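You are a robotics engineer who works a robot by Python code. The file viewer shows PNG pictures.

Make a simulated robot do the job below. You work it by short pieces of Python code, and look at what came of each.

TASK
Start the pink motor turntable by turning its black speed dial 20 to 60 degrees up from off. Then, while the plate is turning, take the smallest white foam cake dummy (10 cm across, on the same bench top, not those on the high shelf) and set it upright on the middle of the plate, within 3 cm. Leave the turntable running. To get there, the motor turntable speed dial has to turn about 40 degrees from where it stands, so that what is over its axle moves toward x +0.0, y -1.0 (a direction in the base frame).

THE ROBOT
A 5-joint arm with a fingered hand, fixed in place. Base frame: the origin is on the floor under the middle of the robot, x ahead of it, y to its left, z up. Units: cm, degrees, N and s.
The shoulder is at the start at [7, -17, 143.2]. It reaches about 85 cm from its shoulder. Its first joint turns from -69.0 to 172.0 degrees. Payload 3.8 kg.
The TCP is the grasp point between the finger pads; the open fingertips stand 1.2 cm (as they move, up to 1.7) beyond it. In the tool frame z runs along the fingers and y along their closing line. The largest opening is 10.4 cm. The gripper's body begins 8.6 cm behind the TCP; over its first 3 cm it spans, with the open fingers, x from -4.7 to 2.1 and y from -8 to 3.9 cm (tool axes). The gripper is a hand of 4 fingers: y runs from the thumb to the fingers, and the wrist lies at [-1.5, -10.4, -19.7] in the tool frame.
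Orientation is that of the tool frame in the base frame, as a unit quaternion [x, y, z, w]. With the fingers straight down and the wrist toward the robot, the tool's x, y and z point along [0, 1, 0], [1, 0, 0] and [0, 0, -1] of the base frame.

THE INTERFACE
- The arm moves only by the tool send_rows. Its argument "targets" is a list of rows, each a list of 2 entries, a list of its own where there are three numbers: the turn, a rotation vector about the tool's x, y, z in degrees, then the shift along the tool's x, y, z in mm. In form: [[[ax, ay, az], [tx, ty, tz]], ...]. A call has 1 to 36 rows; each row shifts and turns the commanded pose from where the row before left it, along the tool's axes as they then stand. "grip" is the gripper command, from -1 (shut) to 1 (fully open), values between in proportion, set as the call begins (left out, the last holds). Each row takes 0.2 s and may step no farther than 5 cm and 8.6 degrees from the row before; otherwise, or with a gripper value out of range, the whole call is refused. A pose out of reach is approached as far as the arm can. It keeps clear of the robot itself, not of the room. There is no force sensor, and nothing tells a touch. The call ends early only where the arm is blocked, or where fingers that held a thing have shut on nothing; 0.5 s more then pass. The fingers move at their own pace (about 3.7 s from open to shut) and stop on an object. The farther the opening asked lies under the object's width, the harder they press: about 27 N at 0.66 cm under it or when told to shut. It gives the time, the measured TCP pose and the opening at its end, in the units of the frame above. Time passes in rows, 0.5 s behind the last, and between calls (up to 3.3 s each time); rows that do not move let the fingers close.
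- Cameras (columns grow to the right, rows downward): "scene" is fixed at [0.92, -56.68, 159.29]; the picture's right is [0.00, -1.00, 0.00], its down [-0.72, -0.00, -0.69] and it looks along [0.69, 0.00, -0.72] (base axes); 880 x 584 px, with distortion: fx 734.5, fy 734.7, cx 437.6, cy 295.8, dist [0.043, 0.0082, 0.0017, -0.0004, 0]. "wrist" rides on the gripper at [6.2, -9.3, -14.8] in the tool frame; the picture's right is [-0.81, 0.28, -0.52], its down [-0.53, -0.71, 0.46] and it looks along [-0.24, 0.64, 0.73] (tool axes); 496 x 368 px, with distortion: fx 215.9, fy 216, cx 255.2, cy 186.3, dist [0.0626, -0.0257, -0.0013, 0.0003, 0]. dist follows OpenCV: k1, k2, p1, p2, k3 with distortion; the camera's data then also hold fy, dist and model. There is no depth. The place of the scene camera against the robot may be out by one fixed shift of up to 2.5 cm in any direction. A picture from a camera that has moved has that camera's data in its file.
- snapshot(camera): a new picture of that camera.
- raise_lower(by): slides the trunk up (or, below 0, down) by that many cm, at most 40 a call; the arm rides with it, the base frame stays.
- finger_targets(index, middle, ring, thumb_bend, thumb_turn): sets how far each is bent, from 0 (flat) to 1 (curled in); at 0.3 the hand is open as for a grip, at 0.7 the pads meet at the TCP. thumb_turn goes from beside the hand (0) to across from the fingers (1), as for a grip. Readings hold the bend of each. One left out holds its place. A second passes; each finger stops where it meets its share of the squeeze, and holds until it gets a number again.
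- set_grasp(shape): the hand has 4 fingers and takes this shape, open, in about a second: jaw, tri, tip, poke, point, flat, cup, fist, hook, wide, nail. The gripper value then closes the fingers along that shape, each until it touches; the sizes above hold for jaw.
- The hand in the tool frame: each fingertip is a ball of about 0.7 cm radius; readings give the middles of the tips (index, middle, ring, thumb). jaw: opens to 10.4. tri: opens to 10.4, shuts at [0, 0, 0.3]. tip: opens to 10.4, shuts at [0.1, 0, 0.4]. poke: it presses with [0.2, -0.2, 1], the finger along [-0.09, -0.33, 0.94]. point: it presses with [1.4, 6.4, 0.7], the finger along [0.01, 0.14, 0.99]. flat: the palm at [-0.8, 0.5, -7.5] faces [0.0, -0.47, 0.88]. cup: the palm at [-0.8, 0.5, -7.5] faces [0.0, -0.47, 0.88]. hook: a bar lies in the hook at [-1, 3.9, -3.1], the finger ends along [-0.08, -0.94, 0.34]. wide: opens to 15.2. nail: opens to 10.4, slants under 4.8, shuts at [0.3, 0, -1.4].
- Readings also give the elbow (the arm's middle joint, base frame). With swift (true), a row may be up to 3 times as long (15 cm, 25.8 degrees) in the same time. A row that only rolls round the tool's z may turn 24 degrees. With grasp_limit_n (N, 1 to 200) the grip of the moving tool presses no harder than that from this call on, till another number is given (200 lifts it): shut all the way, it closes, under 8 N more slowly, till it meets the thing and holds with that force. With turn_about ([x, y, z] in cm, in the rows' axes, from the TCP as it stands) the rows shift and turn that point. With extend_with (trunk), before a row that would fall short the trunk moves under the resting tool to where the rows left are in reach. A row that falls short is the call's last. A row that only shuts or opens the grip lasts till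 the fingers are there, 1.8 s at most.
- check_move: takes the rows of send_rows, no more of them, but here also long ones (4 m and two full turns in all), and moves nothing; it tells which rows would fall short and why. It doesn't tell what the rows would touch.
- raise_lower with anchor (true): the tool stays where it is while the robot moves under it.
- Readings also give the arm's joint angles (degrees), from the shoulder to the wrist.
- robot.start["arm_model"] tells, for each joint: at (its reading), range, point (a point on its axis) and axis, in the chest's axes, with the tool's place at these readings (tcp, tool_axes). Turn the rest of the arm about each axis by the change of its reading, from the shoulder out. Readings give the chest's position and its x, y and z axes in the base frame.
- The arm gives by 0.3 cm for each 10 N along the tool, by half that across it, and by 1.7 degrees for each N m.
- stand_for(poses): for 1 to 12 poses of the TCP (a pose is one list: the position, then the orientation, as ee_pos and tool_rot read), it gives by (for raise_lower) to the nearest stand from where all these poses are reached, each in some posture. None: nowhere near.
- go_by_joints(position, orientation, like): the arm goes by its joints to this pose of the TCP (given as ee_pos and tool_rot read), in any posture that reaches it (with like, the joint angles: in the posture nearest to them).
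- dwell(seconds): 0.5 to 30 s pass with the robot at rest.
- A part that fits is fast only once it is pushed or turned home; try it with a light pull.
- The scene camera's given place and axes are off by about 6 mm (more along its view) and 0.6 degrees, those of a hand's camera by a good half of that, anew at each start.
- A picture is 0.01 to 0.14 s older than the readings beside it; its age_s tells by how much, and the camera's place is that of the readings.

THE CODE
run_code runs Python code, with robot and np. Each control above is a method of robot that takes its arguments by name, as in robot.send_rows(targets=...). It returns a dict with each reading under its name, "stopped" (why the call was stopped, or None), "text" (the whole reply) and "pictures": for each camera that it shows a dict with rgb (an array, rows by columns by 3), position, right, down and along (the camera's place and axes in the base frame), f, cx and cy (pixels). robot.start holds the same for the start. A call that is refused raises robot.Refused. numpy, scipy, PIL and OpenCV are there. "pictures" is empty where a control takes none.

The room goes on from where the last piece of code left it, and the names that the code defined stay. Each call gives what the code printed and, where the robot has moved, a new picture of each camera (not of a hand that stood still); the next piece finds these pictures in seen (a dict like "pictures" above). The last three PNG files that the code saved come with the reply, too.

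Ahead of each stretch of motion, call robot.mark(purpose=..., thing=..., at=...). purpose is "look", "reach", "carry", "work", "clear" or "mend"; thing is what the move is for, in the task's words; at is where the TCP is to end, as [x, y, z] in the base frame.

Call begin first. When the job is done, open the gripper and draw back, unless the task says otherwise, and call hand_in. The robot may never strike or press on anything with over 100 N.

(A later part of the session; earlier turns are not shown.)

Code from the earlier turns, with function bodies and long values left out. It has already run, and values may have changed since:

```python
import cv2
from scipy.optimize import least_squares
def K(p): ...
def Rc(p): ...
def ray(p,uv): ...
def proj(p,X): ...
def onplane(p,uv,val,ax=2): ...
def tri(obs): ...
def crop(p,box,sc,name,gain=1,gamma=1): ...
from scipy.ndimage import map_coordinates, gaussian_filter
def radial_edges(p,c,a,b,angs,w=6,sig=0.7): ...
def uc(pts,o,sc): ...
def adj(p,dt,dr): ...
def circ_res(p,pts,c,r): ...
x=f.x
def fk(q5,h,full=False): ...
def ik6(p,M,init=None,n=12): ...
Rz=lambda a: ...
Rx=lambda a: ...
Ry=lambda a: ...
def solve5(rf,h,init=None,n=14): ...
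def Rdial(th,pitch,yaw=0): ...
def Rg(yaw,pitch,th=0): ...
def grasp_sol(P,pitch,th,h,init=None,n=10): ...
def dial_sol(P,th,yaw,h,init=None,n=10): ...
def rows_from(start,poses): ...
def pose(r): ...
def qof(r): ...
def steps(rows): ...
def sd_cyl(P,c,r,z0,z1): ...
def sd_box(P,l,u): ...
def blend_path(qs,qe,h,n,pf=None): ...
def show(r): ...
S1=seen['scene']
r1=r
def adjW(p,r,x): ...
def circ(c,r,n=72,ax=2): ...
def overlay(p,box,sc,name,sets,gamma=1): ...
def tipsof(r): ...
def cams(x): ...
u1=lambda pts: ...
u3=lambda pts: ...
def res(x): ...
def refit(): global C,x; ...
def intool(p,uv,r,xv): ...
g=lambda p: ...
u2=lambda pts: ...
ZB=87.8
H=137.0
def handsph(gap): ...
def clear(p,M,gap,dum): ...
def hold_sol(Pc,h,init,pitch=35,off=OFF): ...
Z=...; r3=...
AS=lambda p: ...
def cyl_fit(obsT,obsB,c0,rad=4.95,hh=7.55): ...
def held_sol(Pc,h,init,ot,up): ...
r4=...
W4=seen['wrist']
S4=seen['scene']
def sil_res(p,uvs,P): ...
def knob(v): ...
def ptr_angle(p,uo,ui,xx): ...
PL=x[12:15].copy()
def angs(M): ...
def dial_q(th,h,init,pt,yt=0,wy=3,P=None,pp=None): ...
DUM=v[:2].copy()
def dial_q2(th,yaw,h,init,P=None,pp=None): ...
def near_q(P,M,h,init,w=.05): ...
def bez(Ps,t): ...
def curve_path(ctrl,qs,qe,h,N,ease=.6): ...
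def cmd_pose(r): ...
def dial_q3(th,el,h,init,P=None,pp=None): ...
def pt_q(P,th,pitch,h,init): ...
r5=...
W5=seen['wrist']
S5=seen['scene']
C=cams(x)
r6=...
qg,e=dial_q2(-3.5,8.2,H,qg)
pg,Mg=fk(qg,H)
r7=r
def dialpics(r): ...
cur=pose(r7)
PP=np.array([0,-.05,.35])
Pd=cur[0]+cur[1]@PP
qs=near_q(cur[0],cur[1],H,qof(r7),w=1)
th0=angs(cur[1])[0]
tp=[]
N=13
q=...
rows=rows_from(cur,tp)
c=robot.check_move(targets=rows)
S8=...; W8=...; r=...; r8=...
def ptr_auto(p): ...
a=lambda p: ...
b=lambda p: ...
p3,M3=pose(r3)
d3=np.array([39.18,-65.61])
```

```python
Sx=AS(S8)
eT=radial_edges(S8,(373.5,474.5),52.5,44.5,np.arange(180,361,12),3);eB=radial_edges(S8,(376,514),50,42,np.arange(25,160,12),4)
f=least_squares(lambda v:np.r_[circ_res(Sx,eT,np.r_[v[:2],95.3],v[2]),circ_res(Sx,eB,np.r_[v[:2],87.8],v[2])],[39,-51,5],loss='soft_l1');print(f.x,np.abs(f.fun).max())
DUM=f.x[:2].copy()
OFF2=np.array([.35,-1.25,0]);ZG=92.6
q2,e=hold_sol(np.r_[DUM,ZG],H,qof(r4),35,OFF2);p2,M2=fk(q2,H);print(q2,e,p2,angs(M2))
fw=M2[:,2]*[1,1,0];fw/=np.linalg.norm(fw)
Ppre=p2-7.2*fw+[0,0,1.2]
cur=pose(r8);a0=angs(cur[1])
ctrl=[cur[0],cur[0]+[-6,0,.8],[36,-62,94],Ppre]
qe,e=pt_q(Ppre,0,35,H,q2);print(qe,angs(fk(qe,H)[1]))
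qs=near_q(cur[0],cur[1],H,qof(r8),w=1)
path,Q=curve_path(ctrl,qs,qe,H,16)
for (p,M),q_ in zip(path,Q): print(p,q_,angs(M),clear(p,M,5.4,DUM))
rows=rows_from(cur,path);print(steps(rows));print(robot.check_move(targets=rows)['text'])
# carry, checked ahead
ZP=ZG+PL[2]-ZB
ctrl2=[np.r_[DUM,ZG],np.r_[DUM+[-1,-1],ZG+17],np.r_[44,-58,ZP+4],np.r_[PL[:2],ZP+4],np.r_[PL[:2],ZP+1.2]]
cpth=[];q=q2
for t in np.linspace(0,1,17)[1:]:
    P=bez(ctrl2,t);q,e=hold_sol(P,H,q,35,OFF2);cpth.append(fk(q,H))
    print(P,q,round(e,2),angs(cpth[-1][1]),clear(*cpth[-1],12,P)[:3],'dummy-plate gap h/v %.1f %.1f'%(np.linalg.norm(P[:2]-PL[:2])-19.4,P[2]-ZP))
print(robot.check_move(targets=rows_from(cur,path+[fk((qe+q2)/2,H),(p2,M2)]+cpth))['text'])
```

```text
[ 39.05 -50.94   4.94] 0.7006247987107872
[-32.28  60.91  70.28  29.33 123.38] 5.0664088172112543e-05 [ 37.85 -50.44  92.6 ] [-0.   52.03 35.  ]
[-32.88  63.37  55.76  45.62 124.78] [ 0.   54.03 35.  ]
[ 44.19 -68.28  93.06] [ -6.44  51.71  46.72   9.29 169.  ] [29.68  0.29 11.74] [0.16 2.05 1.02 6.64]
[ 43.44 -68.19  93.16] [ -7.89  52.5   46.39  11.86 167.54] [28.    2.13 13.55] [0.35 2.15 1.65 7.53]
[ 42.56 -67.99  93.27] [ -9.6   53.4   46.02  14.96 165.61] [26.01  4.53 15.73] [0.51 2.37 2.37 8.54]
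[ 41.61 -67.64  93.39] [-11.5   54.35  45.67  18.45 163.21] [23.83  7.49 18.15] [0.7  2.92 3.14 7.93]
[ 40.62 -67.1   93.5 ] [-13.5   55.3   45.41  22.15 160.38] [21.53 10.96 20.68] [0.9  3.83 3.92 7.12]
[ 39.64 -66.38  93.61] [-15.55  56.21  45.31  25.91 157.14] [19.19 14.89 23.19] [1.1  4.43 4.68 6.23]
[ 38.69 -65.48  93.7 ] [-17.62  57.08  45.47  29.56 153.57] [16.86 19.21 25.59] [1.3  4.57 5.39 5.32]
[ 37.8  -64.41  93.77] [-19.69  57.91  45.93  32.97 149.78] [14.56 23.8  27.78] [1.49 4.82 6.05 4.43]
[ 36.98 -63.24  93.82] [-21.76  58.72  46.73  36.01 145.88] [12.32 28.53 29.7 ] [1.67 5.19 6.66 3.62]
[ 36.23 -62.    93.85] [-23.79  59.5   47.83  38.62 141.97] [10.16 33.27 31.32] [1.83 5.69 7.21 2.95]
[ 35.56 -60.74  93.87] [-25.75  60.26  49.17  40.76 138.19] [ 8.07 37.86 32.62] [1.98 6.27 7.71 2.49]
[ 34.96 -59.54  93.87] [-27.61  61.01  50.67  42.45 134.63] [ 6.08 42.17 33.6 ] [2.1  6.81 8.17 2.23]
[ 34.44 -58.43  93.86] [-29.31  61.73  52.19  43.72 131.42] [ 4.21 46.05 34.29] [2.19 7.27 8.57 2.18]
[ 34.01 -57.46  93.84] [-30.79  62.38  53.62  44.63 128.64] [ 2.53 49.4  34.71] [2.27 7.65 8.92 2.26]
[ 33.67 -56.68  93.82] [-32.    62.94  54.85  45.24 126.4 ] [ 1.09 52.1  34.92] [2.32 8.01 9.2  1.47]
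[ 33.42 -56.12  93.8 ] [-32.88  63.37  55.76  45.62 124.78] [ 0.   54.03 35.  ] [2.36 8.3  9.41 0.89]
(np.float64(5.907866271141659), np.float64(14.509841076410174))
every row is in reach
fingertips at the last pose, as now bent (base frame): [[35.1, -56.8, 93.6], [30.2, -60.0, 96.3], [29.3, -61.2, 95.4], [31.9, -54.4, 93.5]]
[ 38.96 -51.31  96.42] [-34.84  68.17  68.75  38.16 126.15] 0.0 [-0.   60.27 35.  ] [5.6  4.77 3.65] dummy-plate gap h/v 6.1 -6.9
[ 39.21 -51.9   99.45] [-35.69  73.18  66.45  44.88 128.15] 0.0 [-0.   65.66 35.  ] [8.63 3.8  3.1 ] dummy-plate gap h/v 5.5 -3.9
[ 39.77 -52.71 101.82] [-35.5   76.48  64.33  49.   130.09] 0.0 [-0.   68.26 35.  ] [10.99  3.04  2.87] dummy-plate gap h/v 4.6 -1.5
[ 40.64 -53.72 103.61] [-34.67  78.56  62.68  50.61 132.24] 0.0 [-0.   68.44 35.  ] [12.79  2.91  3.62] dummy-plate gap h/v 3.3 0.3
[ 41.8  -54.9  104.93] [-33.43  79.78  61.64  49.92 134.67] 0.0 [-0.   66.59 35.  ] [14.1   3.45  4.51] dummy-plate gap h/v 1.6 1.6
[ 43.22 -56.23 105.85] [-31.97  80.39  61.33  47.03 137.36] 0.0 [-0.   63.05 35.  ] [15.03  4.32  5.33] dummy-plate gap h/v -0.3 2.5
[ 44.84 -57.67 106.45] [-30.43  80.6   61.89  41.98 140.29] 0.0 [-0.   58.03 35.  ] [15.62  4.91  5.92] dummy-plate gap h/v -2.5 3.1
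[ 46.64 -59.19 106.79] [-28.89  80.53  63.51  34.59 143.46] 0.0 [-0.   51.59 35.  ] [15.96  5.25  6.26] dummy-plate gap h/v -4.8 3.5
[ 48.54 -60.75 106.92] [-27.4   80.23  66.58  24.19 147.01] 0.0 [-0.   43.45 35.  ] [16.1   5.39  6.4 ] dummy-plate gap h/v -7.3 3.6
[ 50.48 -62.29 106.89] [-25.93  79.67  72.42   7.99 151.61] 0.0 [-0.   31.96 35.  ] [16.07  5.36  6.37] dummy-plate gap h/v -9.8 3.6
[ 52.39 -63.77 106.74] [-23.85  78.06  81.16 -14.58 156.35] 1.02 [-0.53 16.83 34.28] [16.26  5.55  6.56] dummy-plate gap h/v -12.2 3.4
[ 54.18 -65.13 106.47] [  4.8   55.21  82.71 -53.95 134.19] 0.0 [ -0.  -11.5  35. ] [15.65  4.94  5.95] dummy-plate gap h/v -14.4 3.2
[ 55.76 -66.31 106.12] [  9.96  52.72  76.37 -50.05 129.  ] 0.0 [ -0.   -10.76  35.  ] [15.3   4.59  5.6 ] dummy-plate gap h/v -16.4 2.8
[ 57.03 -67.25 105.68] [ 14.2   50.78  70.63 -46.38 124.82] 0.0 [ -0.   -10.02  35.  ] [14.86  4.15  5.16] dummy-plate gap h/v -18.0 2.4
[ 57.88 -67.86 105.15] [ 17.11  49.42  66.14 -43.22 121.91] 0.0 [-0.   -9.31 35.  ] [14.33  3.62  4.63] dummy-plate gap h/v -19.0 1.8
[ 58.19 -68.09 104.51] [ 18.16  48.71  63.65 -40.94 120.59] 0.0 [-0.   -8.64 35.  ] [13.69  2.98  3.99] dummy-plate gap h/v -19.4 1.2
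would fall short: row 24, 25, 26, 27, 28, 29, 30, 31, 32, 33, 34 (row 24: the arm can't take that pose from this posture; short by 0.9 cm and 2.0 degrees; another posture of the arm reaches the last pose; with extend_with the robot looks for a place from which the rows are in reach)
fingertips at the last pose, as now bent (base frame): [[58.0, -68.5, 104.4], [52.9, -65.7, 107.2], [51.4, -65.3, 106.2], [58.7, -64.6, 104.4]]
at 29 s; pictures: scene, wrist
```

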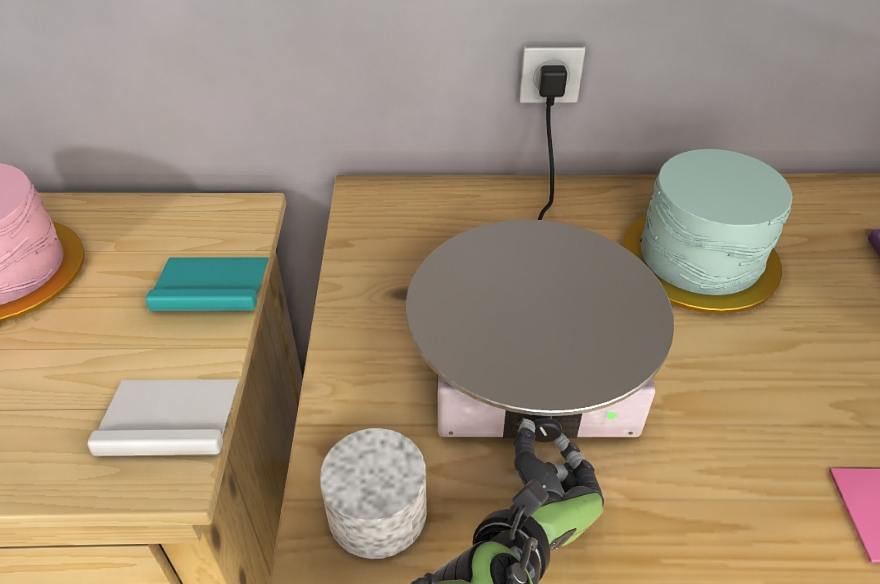

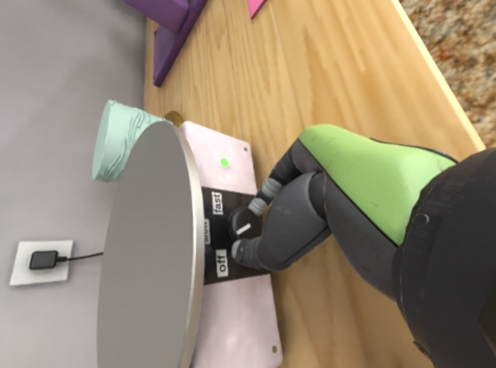

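```python
def opt_carry(Ps,qs,qe,h,ot,up,wt=.25,ws=1.):
    N=len(Ps)
    Q0=np.array([qs+(qe-qs)*(k+1)/N for k in range(N-1)])
    def rf(v):
        Q=np.vstack([qs,v.reshape(-1,5),qe]);out=[]
        for k in range(1,N):
            p,M=fk(Q[k],h);out.append(np.r_[6*(p+M@ot-Ps[k-1]),wt*57.3*(M[2]-up),ws*(Q[k+1]-2*Q[k]+Q[k-1]),.15*(Q[k]-Q[k-1])])
        return np.concatenate(out)
    sp=np.zeros((16*(N-1),5*(N-1)))
    for k in range(N-1): sp[16*k:16*k+16,max(0,5*k-5):5*k+10]=1
    f=least_squares(rf,Q0.ravel(),jac_sparsity=sp,max_nfev=60)
    return np.vstack([f.x.reshape(-1,5),qe])
def carry_pts(a,b,N,top=2.6):
    zt=b[2]+top
    ctrl=[a,np.r_[a[:2]+[0,-1],zt],np.r_[a[:2]*.85+b[:2]*.15,zt+1],np.r_[b[:2],zt],b]
    return [bez(ctrl,(lambda u:.55*u+.45*(3*u*u-2*u**3))((k+1)/N)) for k in range(N)]
for pitch in (35,30,25):
    qa,_=hold_sol(np.r_[DUM,ZG],H,qof(r4),pitch,OFF2);qb,_=hold_sol(np.r_[PL[:2],ZP+1],H,np.array([18,48,60,-35,120.]),pitch,OFF2)
    G=Rg(0,pitch);Ps=carry_pts(np.r_[DUM,ZG],np.r_[PL[:2],ZP+1],22)
    Qc=opt_carry(Ps,qa,qb,H,G.T@OFF2,G[2]);cp_=[fk(q,H) for q in Qc]
    print(pitch,'max tilt',max(np.degrees(np.arccos(min(1,M[2]@G[2]))) for p,M in cp_),steps(rows_from(fk(qa,H),cp_)))
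    print(Qc[::2])
    print(robot.check_move(targets=rows_from(cur,path[1::2]+[fk((qe+qa)/2,H),fk(qa,H)]+cp_))['text'][:260])
```

```text
35 max tilt 10.632146140742845 (np.float64(7.86527051449725), np.float64(22.428112214729182))
[[-33.18  63.63  69.65  33.03 124.51]
 [-34.7   69.46  68.09  40.27 127.01]
 [-35.49  74.91  66.21  45.95 130.03]
 [-35.06  78.88  64.51  48.19 133.56]
 [-33.02  80.59  63.65  45.48 137.12]
 [-28.73  79.23  64.25  36.97 139.59]
 [-21.51  74.22  66.14  23.07 139.62]
 [-11.55  66.5   67.65   6.3  136.7 ]
 [ -0.7   58.83  67.22 -10.02 131.86]
 [  8.68  53.27  65.39 -23.84 126.8 ]
 [ 15.43  49.85  63.82 -35.17 122.46]]
would fall short: row 20, 21, 22, 23, 24, 25 (row 20: the arm can't take that pose from this posture; short by 0.8 cm and 2.0 degrees; another posture of the arm reaches the last pose; with extend_with the robot looks for a place from which the rows are in rea
30 max tilt 8.311164984297745 (np.float64(7.241817416516769), np.float64(22.488036468635574))
[[-30.44  60.51  66.17  37.39 125.68]
 [-31.95  66.08  65.41  43.47 128.5 ]
 [-32.73  71.41  64.22  48.25 131.72]
 [-32.29  75.38  62.99  49.92 135.26]
 [-30.24  77.17  62.31  47.04 138.66]
 [-26.06  76.1   62.72  38.83 140.92]
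 [-19.23  71.75  64.07  25.83 140.91]
 [-10.05  65.07  65.02  10.34 138.28]
 [ -0.23  58.4   64.42  -4.59 134.02]
 [  7.93  53.59  62.92 -16.97 129.68]
 [ 13.11  50.81  62.2  -26.68 126.13]]
would fall short: row 20, 21, 22, 23, 24, 25 (row 20: the arm can't take that pose from this posture; short by 0.8 cm and 2.0 degrees; another posture of the arm reaches the last pose; with extend_with the robot looks for a place from which the rows are in rea
25 max tilt 6.338734839118446 (np.float64(6.648763950619283), np.float64(22.5302678070438))
[[-27.58  57.49  62.36  41.94 126.87]
 [-29.09  62.82  62.38  46.98 129.92]
 [-29.88  68.    61.87  50.91 133.28]
 [-29.43  71.92  61.08  52.05 136.79]
 [-27.35  73.76  60.56  49.02 139.98]
 [-23.21  72.9   60.76  41.16 141.98]
 [-16.67  69.13  61.56  29.05 141.85]
 [ -8.13  63.36  61.9   14.86 139.4 ]
 [  0.8   57.62  60.97   1.41 135.56]
 [  7.92  53.52  59.46  -9.28 131.79]
 [ 11.84  51.35  58.97 -16.9  128.87]]
would fall short: row 20, 21, 22, 23, 24, 25 (row 20: the arm can't take that pose from this posture; short by 0.8 cm and 2.0 degrees; another posture of the arm reaches the last pose; with extend_with the robot looks for a place from which the rows are in rea
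at 32 s; pictures: scene, wrist
```

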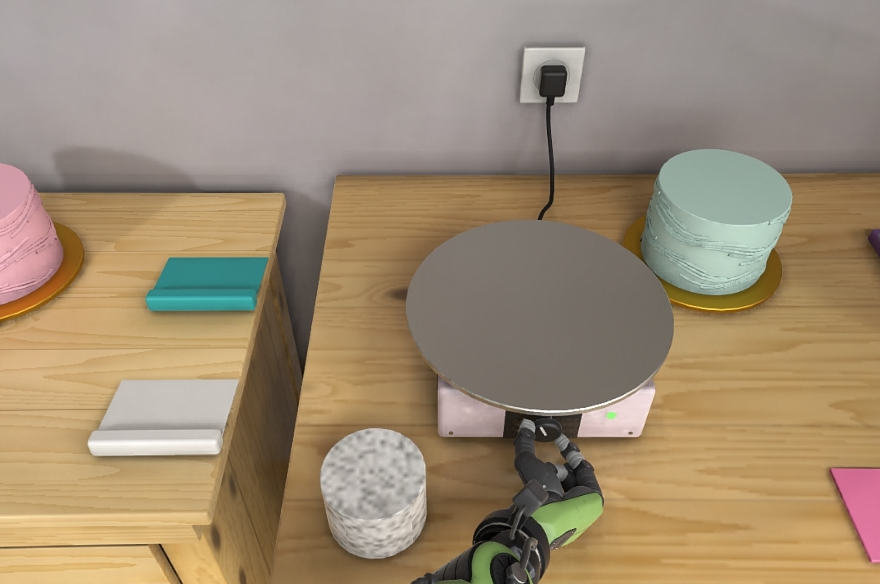

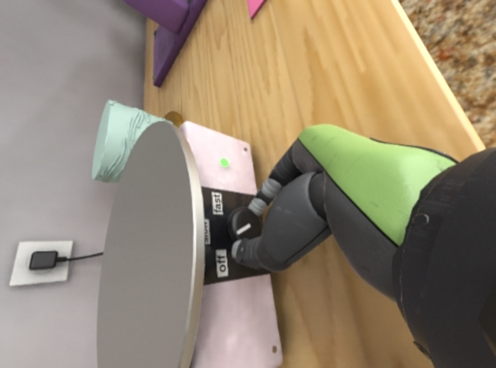

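```python
PIT=31;OFF2=np.array([.4,-1.2,0])
q2,e=hold_sol(np.r_[DUM,ZG],H,qof(r4),PIT,OFF2);p2,M2=fk(q2,H)
fw=M2[:,2]*[1,1,0];fw/=np.linalg.norm(fw);Ppre=p2-7.4*fw+[0,0,.8]
qe,e=pt_q(Ppre,0,PIT,H,q2)
cp=cmd_pose(r8);print(cp[0],cur[0],angs(cp[1]),angs(cur[1]))
qs=near_q(cp[0],cp[1],H,qof(r8),w=1)
path,Q=curve_path([cp[0],cp[0]+[-6,0,.8],[35.5,-62,94],Ppre],qs,qe,H,15)
print(np.min([clear(p,M,g_,DUM) for (p,M),g_ in zip(path,np.minimum(10.4,np.linspace(5.5,13,15)))],0))
rows=rows_from(cp,path);c=robot.check_move(targets=rows);print(steps(rows),c['text'])
if 'every row is in reach' in c:
    robot.mark(purpose='clear',thing='black speed dial',at=[float(v) for v in cp[0]])
    r=robot.send_rows(targets=[Z],grip=0.0);print(r['finger_gap'],r['fingertips'],r['stopped'])
    if r['finger_gap']>4.4:
        robot.mark(purpose='reach',thing='smallest white foam cake dummy',at=[float(v) for v in p2])
        r=robot.send_rows(targets=rows,grip=1,grasp_limit_n=8);show(r)
        if r['stopped'] is None and np.linalg.norm(np.array(r['ee_pos'])-Ppre)<1:
            r=robot.finger_targets(index=.14,middle=.15,ring=.15,thumb_bend=.3,thumb_turn=1);show(r);r9=r
print(Ppre,tipsof(r))
```

```text
[ 44.82 -68.36  93.04] [ 44.75 -68.3   92.99] [30.95 -1.12 10.  ] [31.14 -0.99 10.51]
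[0.18 1.97 0.99 2.78]
(np.float64(6.008835691327532), np.float64(15.66909245989935)) every row is in reach
fingertips at the last pose, as now bent (base frame): [[34.7, -57.0, 93.2], [29.6, -60.2, 95.6], [28.7, -61.3, 94.6], [31.6, -54.5, 93.2]]
5.13 [[0.04, 3.32, 0.39], [-0.89, -0.39, -4.79], [-2.55, -0.78, -5.51], [-0.06, -3.44, 0.34]] None
time_s: 39.2
ee_pos: [33.29, -56.1, 93.43]
tool_rot: [0.782, 0.38, 0.444, -0.216]
finger_gap: 9.72
shape: tip
bend: [0.3, 0.93, 0.95, 0.35, 0.97]
fingertips: [[0.05, 5.77, 0.25], [-0.89, -0.39, -4.79], [-2.55, -0.78, -5.51], [0.0, -5.88, 0.08]]
joint angles: [-30.1, 60.5, 0.0, 52.4, 0.0, 48.7, 125.9]
elbow: [1.32, -46.64, 120.72]
joints allow a turn about the tool's z of: [0.0, 0.0]
trunk travel left (down, up): [-82.2, 11.8]
chest position: [0.07, 0.08, 136.92]
chest axes: [[1.0, 0.0, 0.0], [0.0, 1.0, 0.0003], [0.0, -0.0003, 1.0]]
stopped None
time_s: 40.6
ee_pos: [33.12, -56.16, 93.35]
tool_rot: [0.783, 0.379, 0.443, -0.216]
finger_gap: 9.91
shape: fingers
bend: [0.33, 0.86, 0.88, 0.33, 0.97]
fingertips: [[0.66, 5.37, 0.42], [-0.98, -0.06, -3.64], [-2.71, -0.58, -4.36], [0.07, -6.04, 0.22]]
joint angles: [-30.1, 60.4, 0.0, 52.2, 0.0, 48.9, 126.0]
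elbow: [1.08, -46.72, 121.14]
trunk travel left (down, up): [-82.2, 11.8]
chest position: [0.07, 0.08, 136.92]
chest axes: [[1.0, 0.0, 0.0], [0.0, 1.0, 0.0003], [0.0, -0.0003, 1.0]]
stopped None
[ 33.21 -56.25  93.4 ] [[ 37.77 -58.94  93.69]
 [ 30.83 -58.97  94.38]
 [ 29.49 -59.83  93.27]
 [ 28.52 -52.24  93.31]]
at 41 s; pictures: scene, wrist
```

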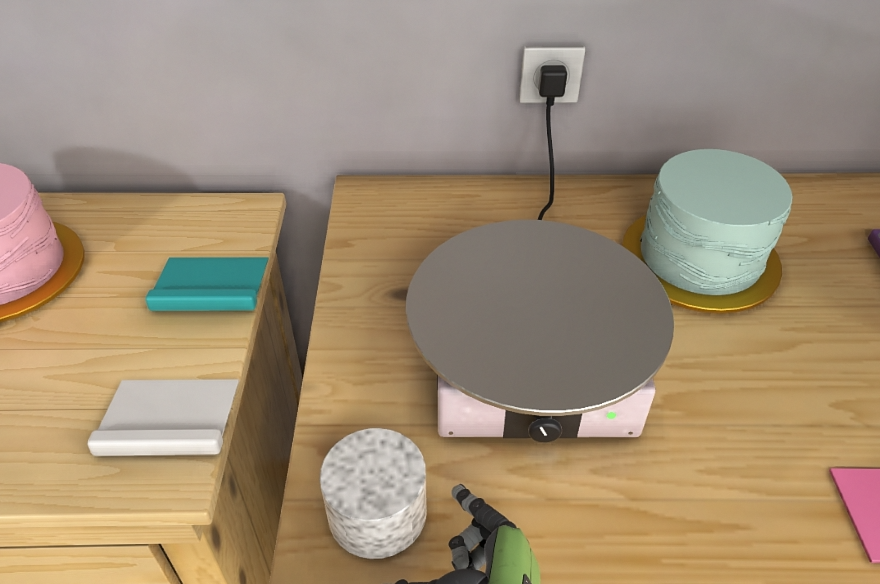

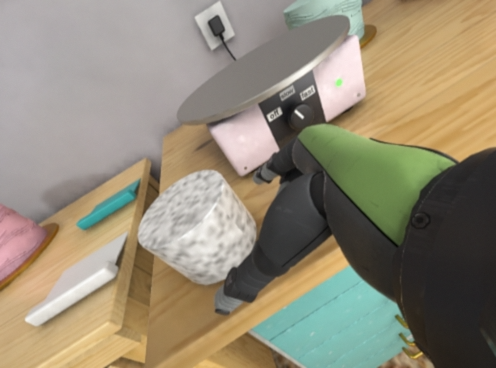

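```python
print(ptr_auto(AS(seen['scene'])))
r=robot.dwell(seconds=.5);show(r)
```

```text
(np.float64(-24.6), array([-67.76,  93.61]), array([0.28, 1.57]))
time_s: 43.2
ee_pos: [33.12, -56.17, 93.35]
tool_rot: [0.783, 0.379, 0.443, -0.216]
finger_gap: 9.95
shape: fingers
bend: [0.32, 0.7, 0.74, 0.3, 0.97]
fingertips: [[0.67, 5.52, 0.35], [-1.0, 2.14, -1.4], [-2.7, 1.23, -2.13], [0.07, -6.04, 0.22]]
joint angles: [-30.1, 60.4, 0.0, 52.2, 0.0, 48.9, 126.0]
elbow: [1.08, -46.72, 121.14]
trunk travel left (down, up): [-82.2, 11.8]
chest position: [0.07, 0.08, 136.92]
chest axes: [[1.0, 0.0, 0.0], [0.0, 1.0, 0.0003], [0.0, -0.0003, 1.0]]
stopped None
at 43 s; pictures: scene, wrist
```

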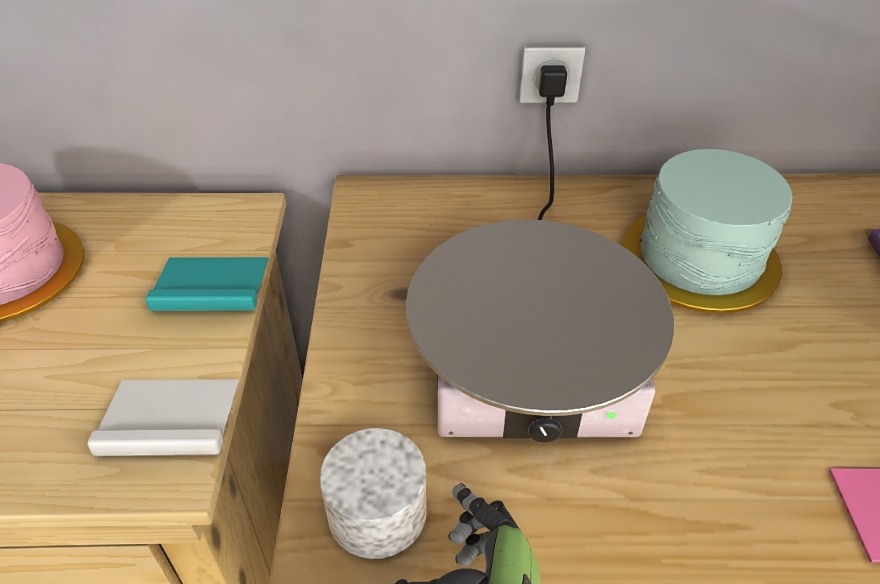

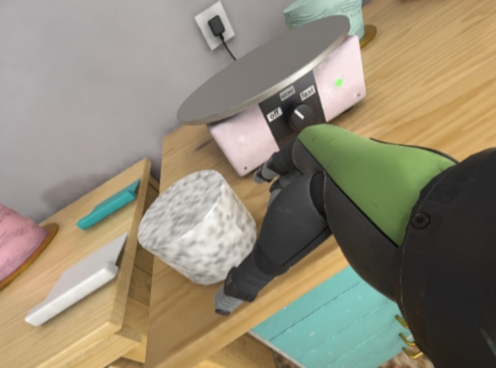

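```python
r=robot.set_grasp(shape='jaw');print(r['time_s'],r['bend'],r['fingertips'])
r=robot.finger_targets(index=.16,middle=.17,ring=.17);print(r['time_s'],r['bend'],r['fingertips']);r9=r
```

```text
46.1 [0.31, 0.3, 0.31, 0.33, 0.97] [[0.59, 5.88, 0.26], [-1.14, 5.88, 0.39], [-2.85, 5.92, 0.02], [0.07, -6.04, 0.22]]
47.5 [0.32, 0.2, 0.18, 0.34, 0.97] [[0.76, 5.64, 0.46], [-1.13, 7.54, -0.07], [-2.88, 7.61, -0.66], [-0.02, -5.99, 0.1]]
at 48 s; pictures: scene, wrist
```

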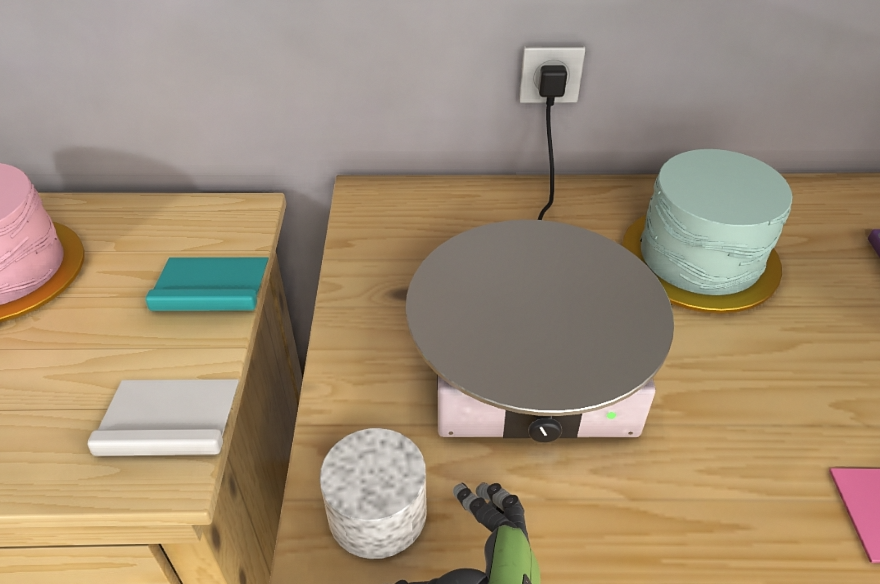

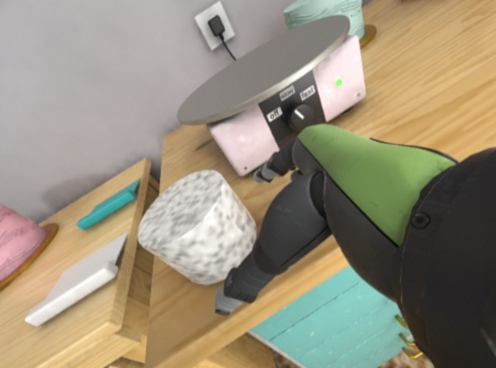

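```python
r=robot.dwell(seconds=.5);print(r['time_s'],r['bend'],r['fingertips']);r9=r
cp=cmd_pose(r9);cur=pose(r9);print(cp[0],cur[0],angs(cp[1]),angs(cur[1]),path[-1][0],angs(path[-1][1]))
G=Rg(0,PIT);qb,_=hold_sol(np.r_[PL[:2],ZP+1],H,np.array([18,48,60,-35,120.]),PIT,OFF2)
Ps=carry_pts(np.r_[DUM,ZG],np.r_[PL[:2],ZP+1],22)
Qc=opt_carry(Ps,q2,qb,H,G.T@OFF2,G[2]);cp_=[fk(q,H) for q in Qc]
pre=[fk((qe+q2)/2,H),fk(q2,H)]
for dy in (0,.15,.3,-.15):
    print(dy,robot.check_move(targets=rows_from(path[-1],pre+[(p+[0,dy,0],M) for p,M in cp_]))['text'][:150])
```

```text
50.0 [0.32, 0.17, 0.17, 0.34, 0.97] [[0.67, 5.51, 0.37], [-1.06, 8.14, -0.2], [-2.88, 7.69, -0.71], [-0.02, -5.99, 0.1]]
[ 33.24 -56.11  93.4 ] [ 33.12 -56.17  93.35] [ 0.04 51.56 31.03] [ 0.23 51.74 31.11] [ 33.21 -56.25  93.4 ] [ 0.   51.62 31.  ]
0 every row is in reach
fingertips at the last pose, as now bent (base frame): [[58.1, -72.2, 104.7], [56.4, -74.8, 103.5], [55.1, -74.2, 102.2], [58.6,
0.15 every row is in reach
fingertips at the last pose, as now bent (base frame): [[58.1, -72.1, 104.7], [56.4, -74.6, 103.5], [55.1, -74.1, 102.2], [58.6,
0.3 would fall short: row 13, 23 (row 13: the arm can't take that pose from this posture; short by 1.8 cm and 5.0 degrees; another posture of the arm reac
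-0.15 every row is in reach
fingertips at the last pose, as now bent (base frame): [[58.2, -72.3, 104.7], [56.4, -74.9, 103.5], [55.1, -74.4, 102.2], [58.6,
at 51 s; pictures: scene, wrist
```

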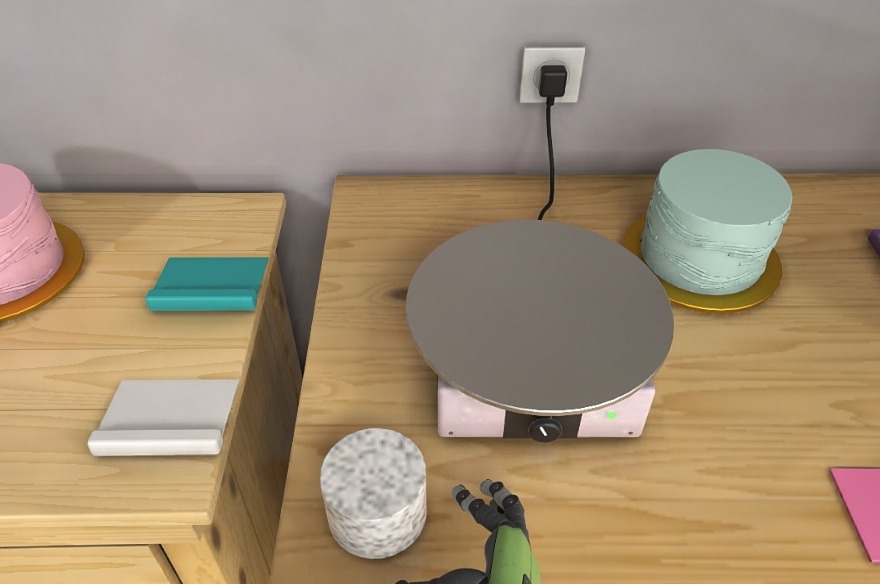

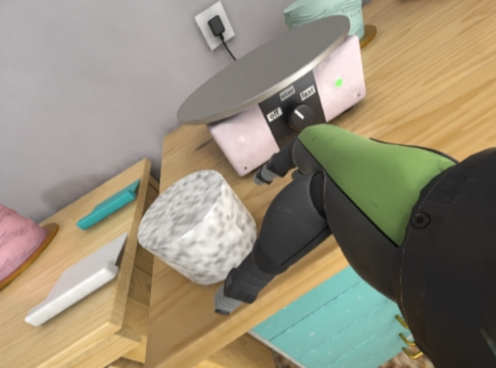

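```python
OFF2=np.array([.85,0.0,0])
q2,e=hold_sol(np.r_[DUM,ZG],H,q2,PIT,OFF2);p2,M2=fk(q2,H)
st=((cp[0]+cur[0]+path[-1][0])/3,cp[1])
Pa=st[0]+st[1]@G.T@OFF2;Pb=np.r_[DUM,ZG]
app=[];q=qe
for k in range(1,11):
    t=1-(1-k/10)**1.7;q,e=hold_sol(Pa+(Pb-Pa)*t,H,q,PIT,OFF2);app.append(fk(q,H))
rows=rows_from(st,app);c=robot.check_move(targets=rows);print(steps(rows),c['text'])
def dumpics(r,c,zt):
    Wn=robot.snapshot(camera='wrist')['pictures']['wrist'];Sn=robot.snapshot(camera='scene')['pictures']['scene']
    sets=[circ(np.r_[c[:2],zt],4.95),circ(np.r_[c[:2],zt-7.52],4.95)]
    overlay(adjW(Wn,r,x),(140,140,330,330),5,'c1.png',sets,.8)
    u=proj(AS(Sn),np.r_[c[:2],zt-3])[0].astype(int)
    overlay(AS(Sn),(u[0]-90,u[1]-80,u[0]+110,min(584,u[1]+100)),5,'c2.png',sets,.8)
    return Wn,Sn
if 'every row is in reach' in c:
    robot.mark(purpose='reach',thing='smallest white foam cake dummy',at=[float(v) for v in p2])
    r=robot.send_rows(targets=rows,grip=1,grasp_limit_n=8);show(r);r10=r
    print(p2,np.linalg.norm(tipsof(r)[:,:2]-DUM,axis=1));W10,S10=dumpics(r,DUM,95.3)
```

```text
(np.float64(0.4058859015437106), np.float64(11.587723864196464)) every row is in reach
fingertips at the last pose, as now bent (base frame): [[43.0, -54.6, 92.9], [44.2, -57.4, 91.8], [43.0, -58.2, 90.5], [34.1, -47.5, 92.5]]
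time_s: 54.9
ee_pos: [38.51, -51.4, 92.54]
tool_rot: [0.791, 0.361, 0.449, -0.206]
finger_gap: 9.8
shape: jaw
bend: [0.32, 0.3, 0.3, 0.33, 0.97]
fingertips: [[0.55, 5.44, 0.33], [-1.13, 5.97, 0.41], [-2.81, 5.98, -0.04], [0.02, -5.92, 0.15]]
joint angles: [-28.8, 58.3, 0.0, 65.8, 0.0, 32.5, 125.2]
elbow: [1.19, -46.04, 119.64]
joints allow a turn about the tool's z of: [10.0, 0.0]
trunk travel left (down, up): [-82.2, 11.8]
chest position: [0.07, 0.08, 136.92]
chest axes: [[1.0, 0.0, 0.0], [0.0, 1.0, 0.0003], [0.0, -0.0003, 1.0]]
stopped None
[ 38.49 -51.58  92.6 ] [5.34 5.94 6.26 6.05]
at 55 s; pictures: scene, wrist, c1.png, c2.png
```

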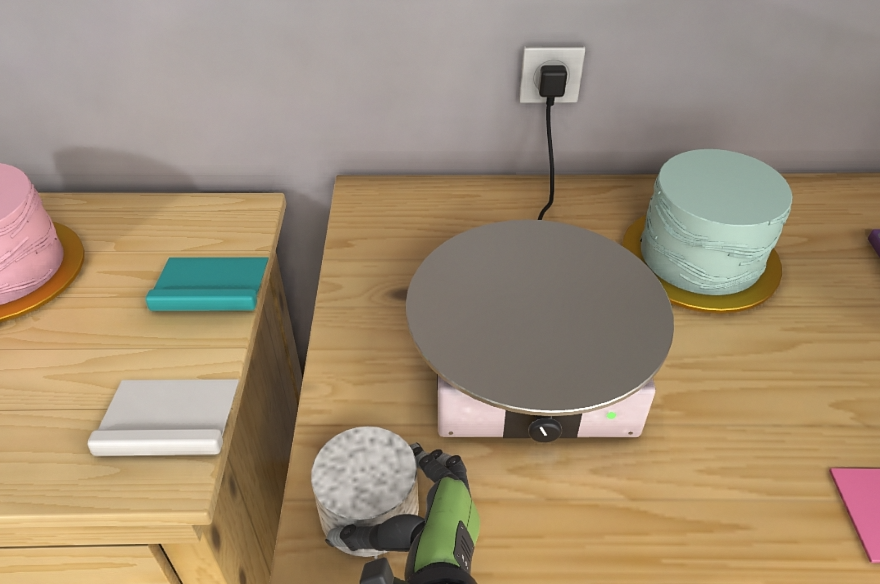

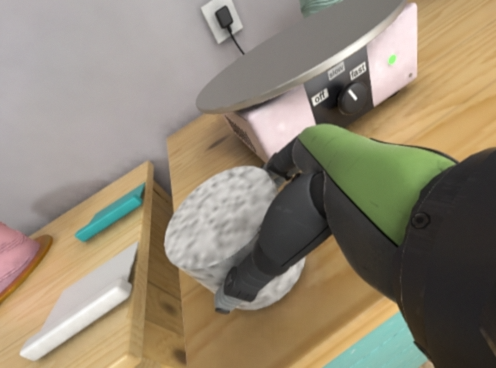

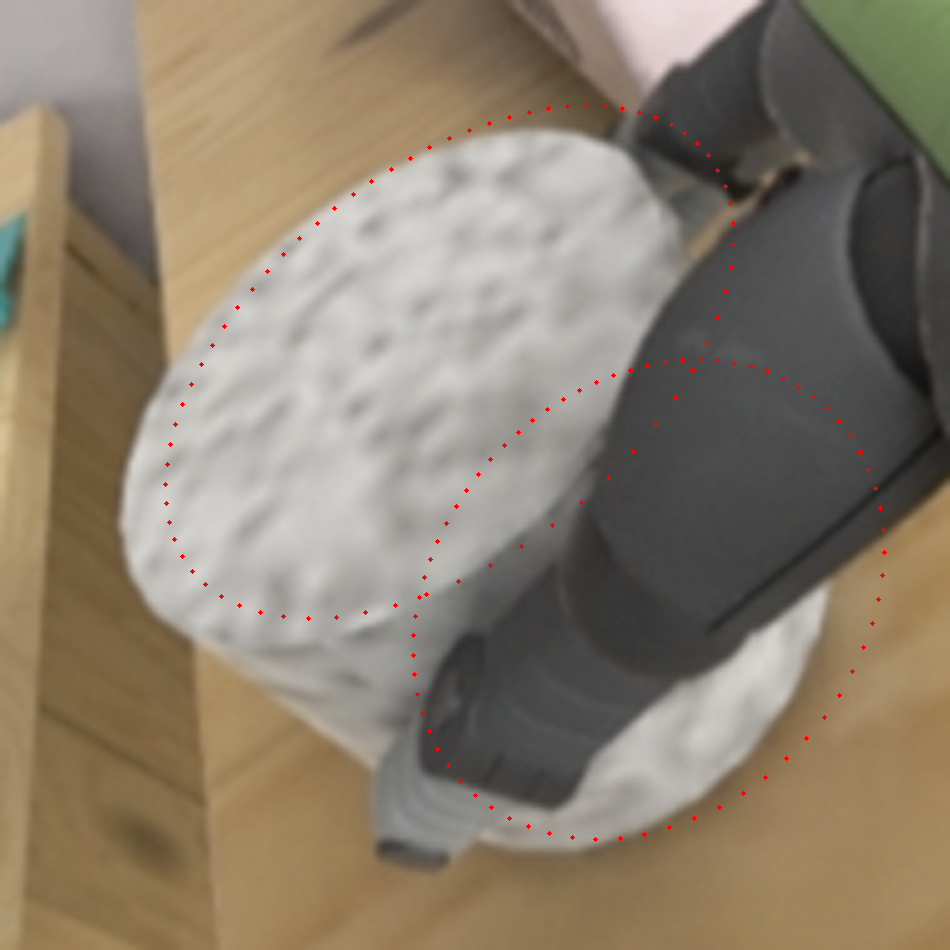

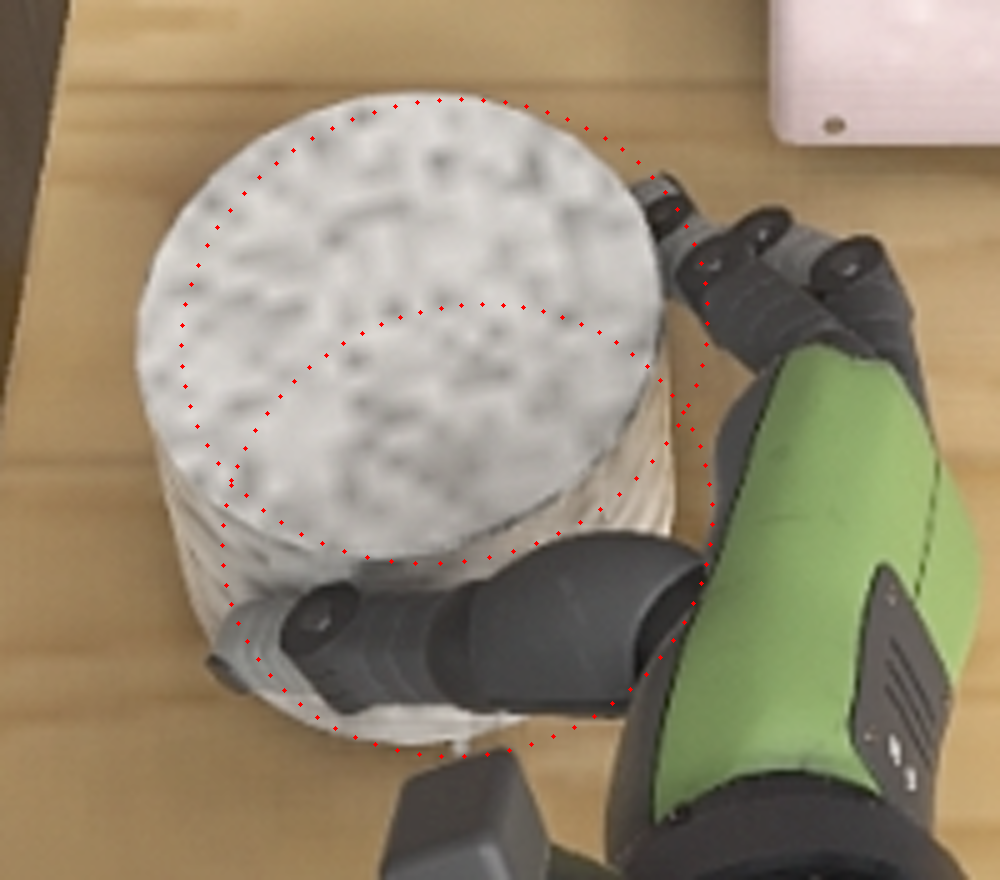

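```python
r=robot.send_rows(targets=[Z]*3,grip=-1,grasp_limit_n=8);show(r);r11=r
DUM2=np.array([39.2,-50.1])
W11,S11=dumpics(r,DUM2,95.3);print(np.linalg.norm(tipsof(r)[:,:2]-DUM2,axis=1))
```

```text
time_s: 58.8
ee_pos: [38.52, -51.4, 92.55]
tool_rot: [0.791, 0.361, 0.449, -0.206]
finger_gap: 9.24
shape: jaw
bend: [0.33, 0.38, 0.4, 0.34, 0.98]
fingertips: [[0.52, 5.3, 0.5], [-1.18, 4.88, 0.43], [-2.61, 4.55, -0.02], [-0.02, -5.38, 0.26]]
joint angles: [-28.8, 58.3, 0.0, 65.8, 0.0, 32.5, 125.2]
elbow: [1.19, -46.04, 119.64]
joints allow a turn about the tool's z of: [10.0, 0.0]
trunk travel left (down, up): [-82.2, 11.8]
chest position: [0.07, 0.08, 136.93]
chest axes: [[1.0, 0.0, 0.0], [0.0, 1.0, 0.0003], [0.0, -0.0003, 1.0]]
stopped None
[5.68 5.47 5.62 5.19]
at 59 s; pictures: scene, wrist, c1.png, c2.png
```

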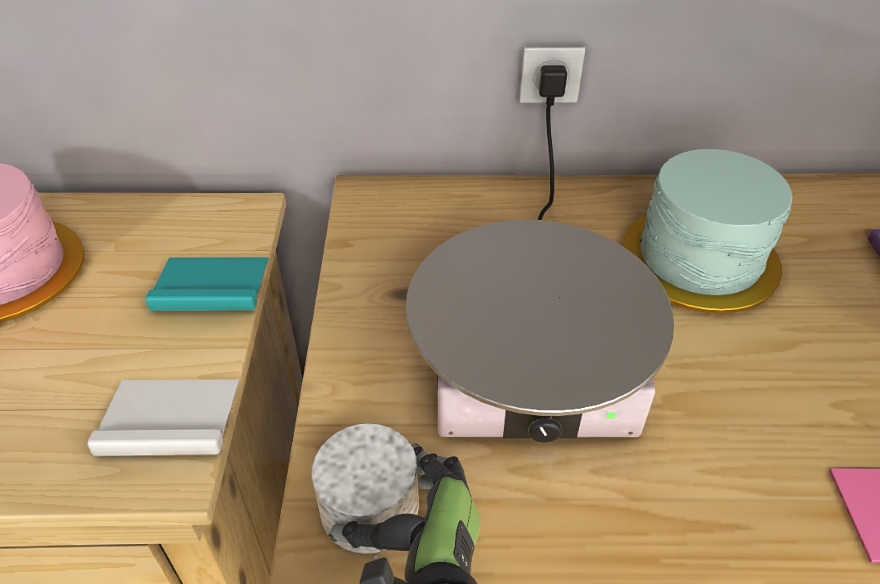

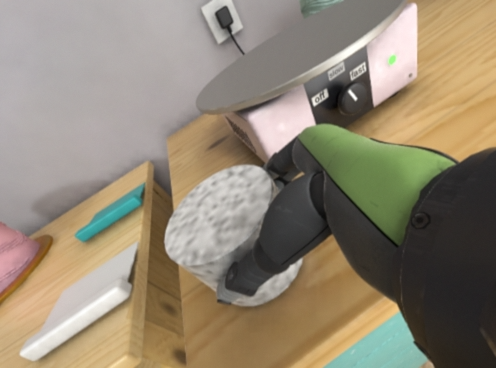

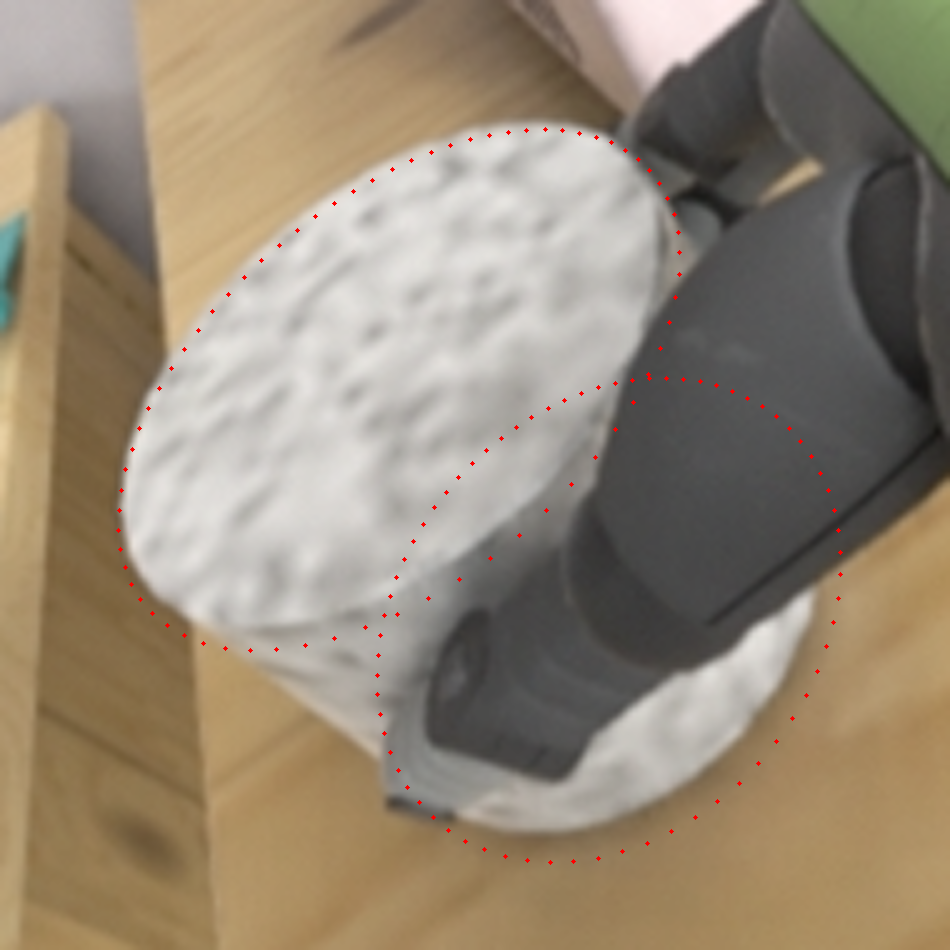

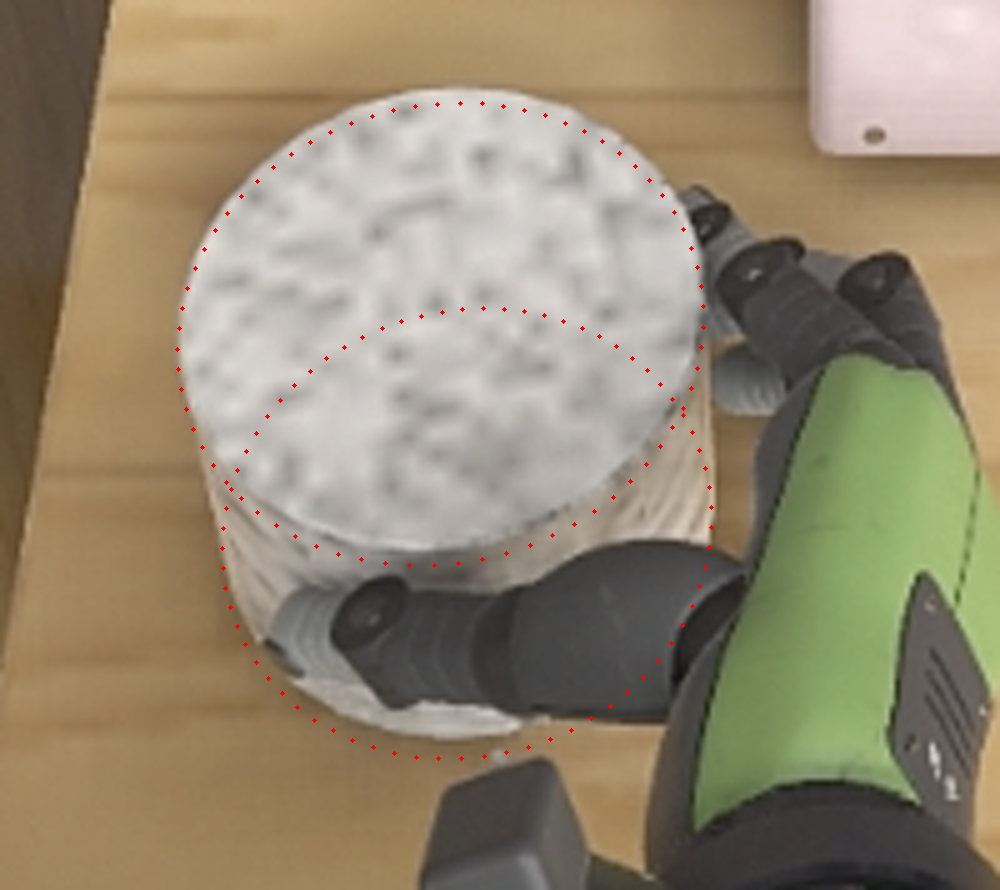

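```python
Wn=robot.snapshot(camera='wrist')['pictures']['wrist'];Sn=robot.snapshot(camera='scene')['pictures']['scene']
def shift(a,b,box):
    g=lambda p:cv2.GaussianBlur(cv2.cvtColor(p['rgb'][box[1]:box[3],box[0]:box[2]],cv2.COLOR_RGB2GRAY).astype(np.float32),(0,0),.8)
    return cv2.findTransformECC(g(a),g(b),np.eye(2,3,dtype=np.float32),cv2.MOTION_TRANSLATION)[1][:,2]
print('creep px',shift(W11,Wn,(180,185,250,245)),shift(S11,Sn,(330,440,400,500)))
b=lambda p:uc(p,(140,140),5)
v,e=cyl_fit([(adjW(W11,r11,x),b([(122,510),(145,400),(215,295),(310,205),(420,143),(530,122),(615,143),(661,240),(160,595),(270,628),(430,565)])),(AS(S11),radial_edges(S11,(365,469.5),52.5,45.5,np.arange(180,320,12),3))],[(adjW(W11,r11,x),b([(813,600),(775,700),(690,785),(560,831),(470,822)]))],[39.6,-50.2,95.4]);print(v,e)
cur=pose(r11);cp=cmd_pose(r11);print(cur[0],cp[0],angs(cur[1]),angs(cp[1]))
Dc=v[:2];d=Dc-tipsof(r11)[:,:2];fw=cur[1][:2,2]/np.linalg.norm(cur[1][:2,2])
print(np.linalg.norm(d,axis=1),np.degrees(np.arcsin(d@fw/np.linalg.norm(d,axis=1))))
ot=cur[1].T@(np.r_[Dc,cur[0][2]]-cur[0]);up=cp[1][2].copy();print(ot)
Pa=cp[0]+cp[1]@ot;ZP=Pa[2]+PL[2]-ZB
qa,e1=held_sol(Pa,H,qof(r11),ot,up);qb,e2=held_sol(np.r_[PL[:2],ZP+1.2],H,np.array([18,48,60,-35,120.]),ot,up)
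Ps=carry_pts(Pa,np.r_[PL[:2],ZP+1.2],26,2.8);Qc=opt_carry(Ps,qa,qb,H,ot,up,wt=.3);cp_=[fk(q,H) for q in Qc]
rimt=(circ(np.r_[Pa[:2],ZB],4.95,36)-cp[0])@cp[1]
for (p,M),q in zip(cp_,Qc): print(p,q,'tilt %.1f'%np.degrees(np.arccos(min(1,M[2]@up))),'gap %.1f'%sd_cyl(p+rimt@M.T,PL,14.45,ZB,PL[2]).min(),clear(p,M,9.5,DUM)[1:3])
rows=rows_from(cp,cp_);print(steps(rows));print(robot.check_move(targets=rows)['text'])
```

```text
creep px [-0.12  0.2 ] [-0.08  0.11]
[ 39.62 -50.08  95.28  -0.45  -0.3 ] 0.6888236610875534
[ 38.52 -51.4   92.55] [ 38.58 -51.5   92.6 ] [ 0.15 49.12 30.91] [-0.04 48.78 30.98]
[5.43 5.29 5.52 5.56] [10.93 21.77 33.93 15.69]
[ 0.88 -0.03  1.48]
[ 38.63 -51.65  93.93] [-29.4   60.38  66.02  34.26 126.13] tilt 0.3 gap 6.3 [4.95 3.75]
[ 38.73 -51.81  95.34] [-30.11  62.71  65.88  36.73 127.29] tilt 0.5 gap 6.1 [4.51 3.6 ]
[ 38.88 -52.01  96.8 ] [-30.74  65.15  65.62  39.21 128.52] tilt 0.6 gap 6.0 [4.18 3.38]
[ 39.08 -52.24  98.27] [-31.25  67.57  65.23  41.58 129.8 ] tilt 0.5 gap 5.7 [3.75 3.09]
[ 39.35 -52.54  99.69] [-31.59  69.87  64.74  43.68 131.16] tilt 0.4 gap 5.4 [3.24 2.81]
[ 39.71 -52.9  101.04] [-31.74  71.97  64.18  45.36 132.59] tilt 0.2 gap 5.0 [2.87 2.43]
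[ 40.17 -53.36 102.27] [-31.68  73.81  63.6   46.49 134.11] tilt 0.2 gap 4.4 [2.63 2.49]
[ 40.75 -53.91 103.37] [-31.42  75.35  63.06  46.92 135.72] tilt 0.5 gap 3.6 [2.46 2.92]
[ 41.45 -54.58 104.33] [-30.95  76.59  62.61  46.57 137.41] tilt 0.7 gap 2.8 [2.63 3.5 ]
[ 42.27 -55.37 105.13] [-30.28  77.49  62.31  45.32 139.14] tilt 0.9 gap 2.2 [3.09 4.12]
[ 43.22 -56.27 105.77] [-29.39  78.03  62.22  43.12 140.85] tilt 1.0 gap 2.4 [3.72 4.73]
[ 44.29 -57.29 106.26] [-28.23  78.17  62.39  39.91 142.43] tilt 0.8 gap 2.9 [4.23 5.24]
[ 45.46 -58.39 106.6 ] [-26.73  77.81  62.85  35.67 143.74] tilt 0.4 gap 3.2 [4.62 5.63]
[ 46.7  -59.55 106.8 ] [-24.79  76.89  63.61  30.43 144.62] tilt 0.7 gap 3.5 [4.89 5.9 ]
[ 47.98 -60.74 106.88] [-22.32  75.32  64.61  24.28 144.93] tilt 1.9 gap 3.5 [5.06 6.07]
[ 49.28 -61.93 106.85] [-19.25  73.1   65.7   17.43 144.57] tilt 3.3 gap 3.3 [5.12 6.13]
[ 50.54 -63.07 106.74] [-15.61  70.33  66.68  10.15 143.53] tilt 4.7 gap 3.1 [5.07 6.08]
[ 51.75 -64.14 106.55] [-11.51  67.21  67.36   2.82 141.88] tilt 5.8 gap 2.9 [4.91 5.92]
[ 52.87 -65.1  106.32] [ -7.16  64.01  67.6   -4.24 139.8 ] tilt 6.4 gap 2.6 [4.66 5.67]
[ 53.87 -65.93 106.06] [ -2.81  60.99  67.36 -10.72 137.49] tilt 6.4 gap 2.4 [4.35 5.36]
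[ 54.72 -66.62 105.79] [  1.27  58.36  66.75 -16.45 135.17] tilt 5.8 gap 2.1 [4.   5.01]
[ 55.4  -67.16 105.51] [  4.86  56.19  65.92 -21.31 133.03] tilt 4.9 gap 1.9 [3.66 4.67]
[ 55.89 -67.54 105.24] [  7.8   54.51  65.09 -25.32 131.17] tilt 3.7 gap 1.7 [3.33 4.34]
[ 56.21 -67.78 104.99] [ 10.03  53.27  64.45 -28.6  129.62] tilt 2.5 gap 1.5 [3.03 4.04]
[ 56.39 -67.89 104.74] [ 11.62  52.38  64.11 -31.34 128.34] tilt 1.2 gap 1.4 [2.77 3.78]
[ 56.47 -67.92 104.51] [ 12.81  51.7   63.99 -33.83 127.19] tilt 0.0 gap 1.2 [2.54 3.55]
(np.float64(6.350868231265482), np.float64(17.55293573209599))
every row is in reach
fingertips at the last pose, as now bent (base frame): [[56.6, -73.3, 104.8], [55.7, -72.8, 103.3], [54.5, -72.3, 102.2], [57.3, -62.6, 104.3]]
at 62 s; pictures: scene, wrist
```

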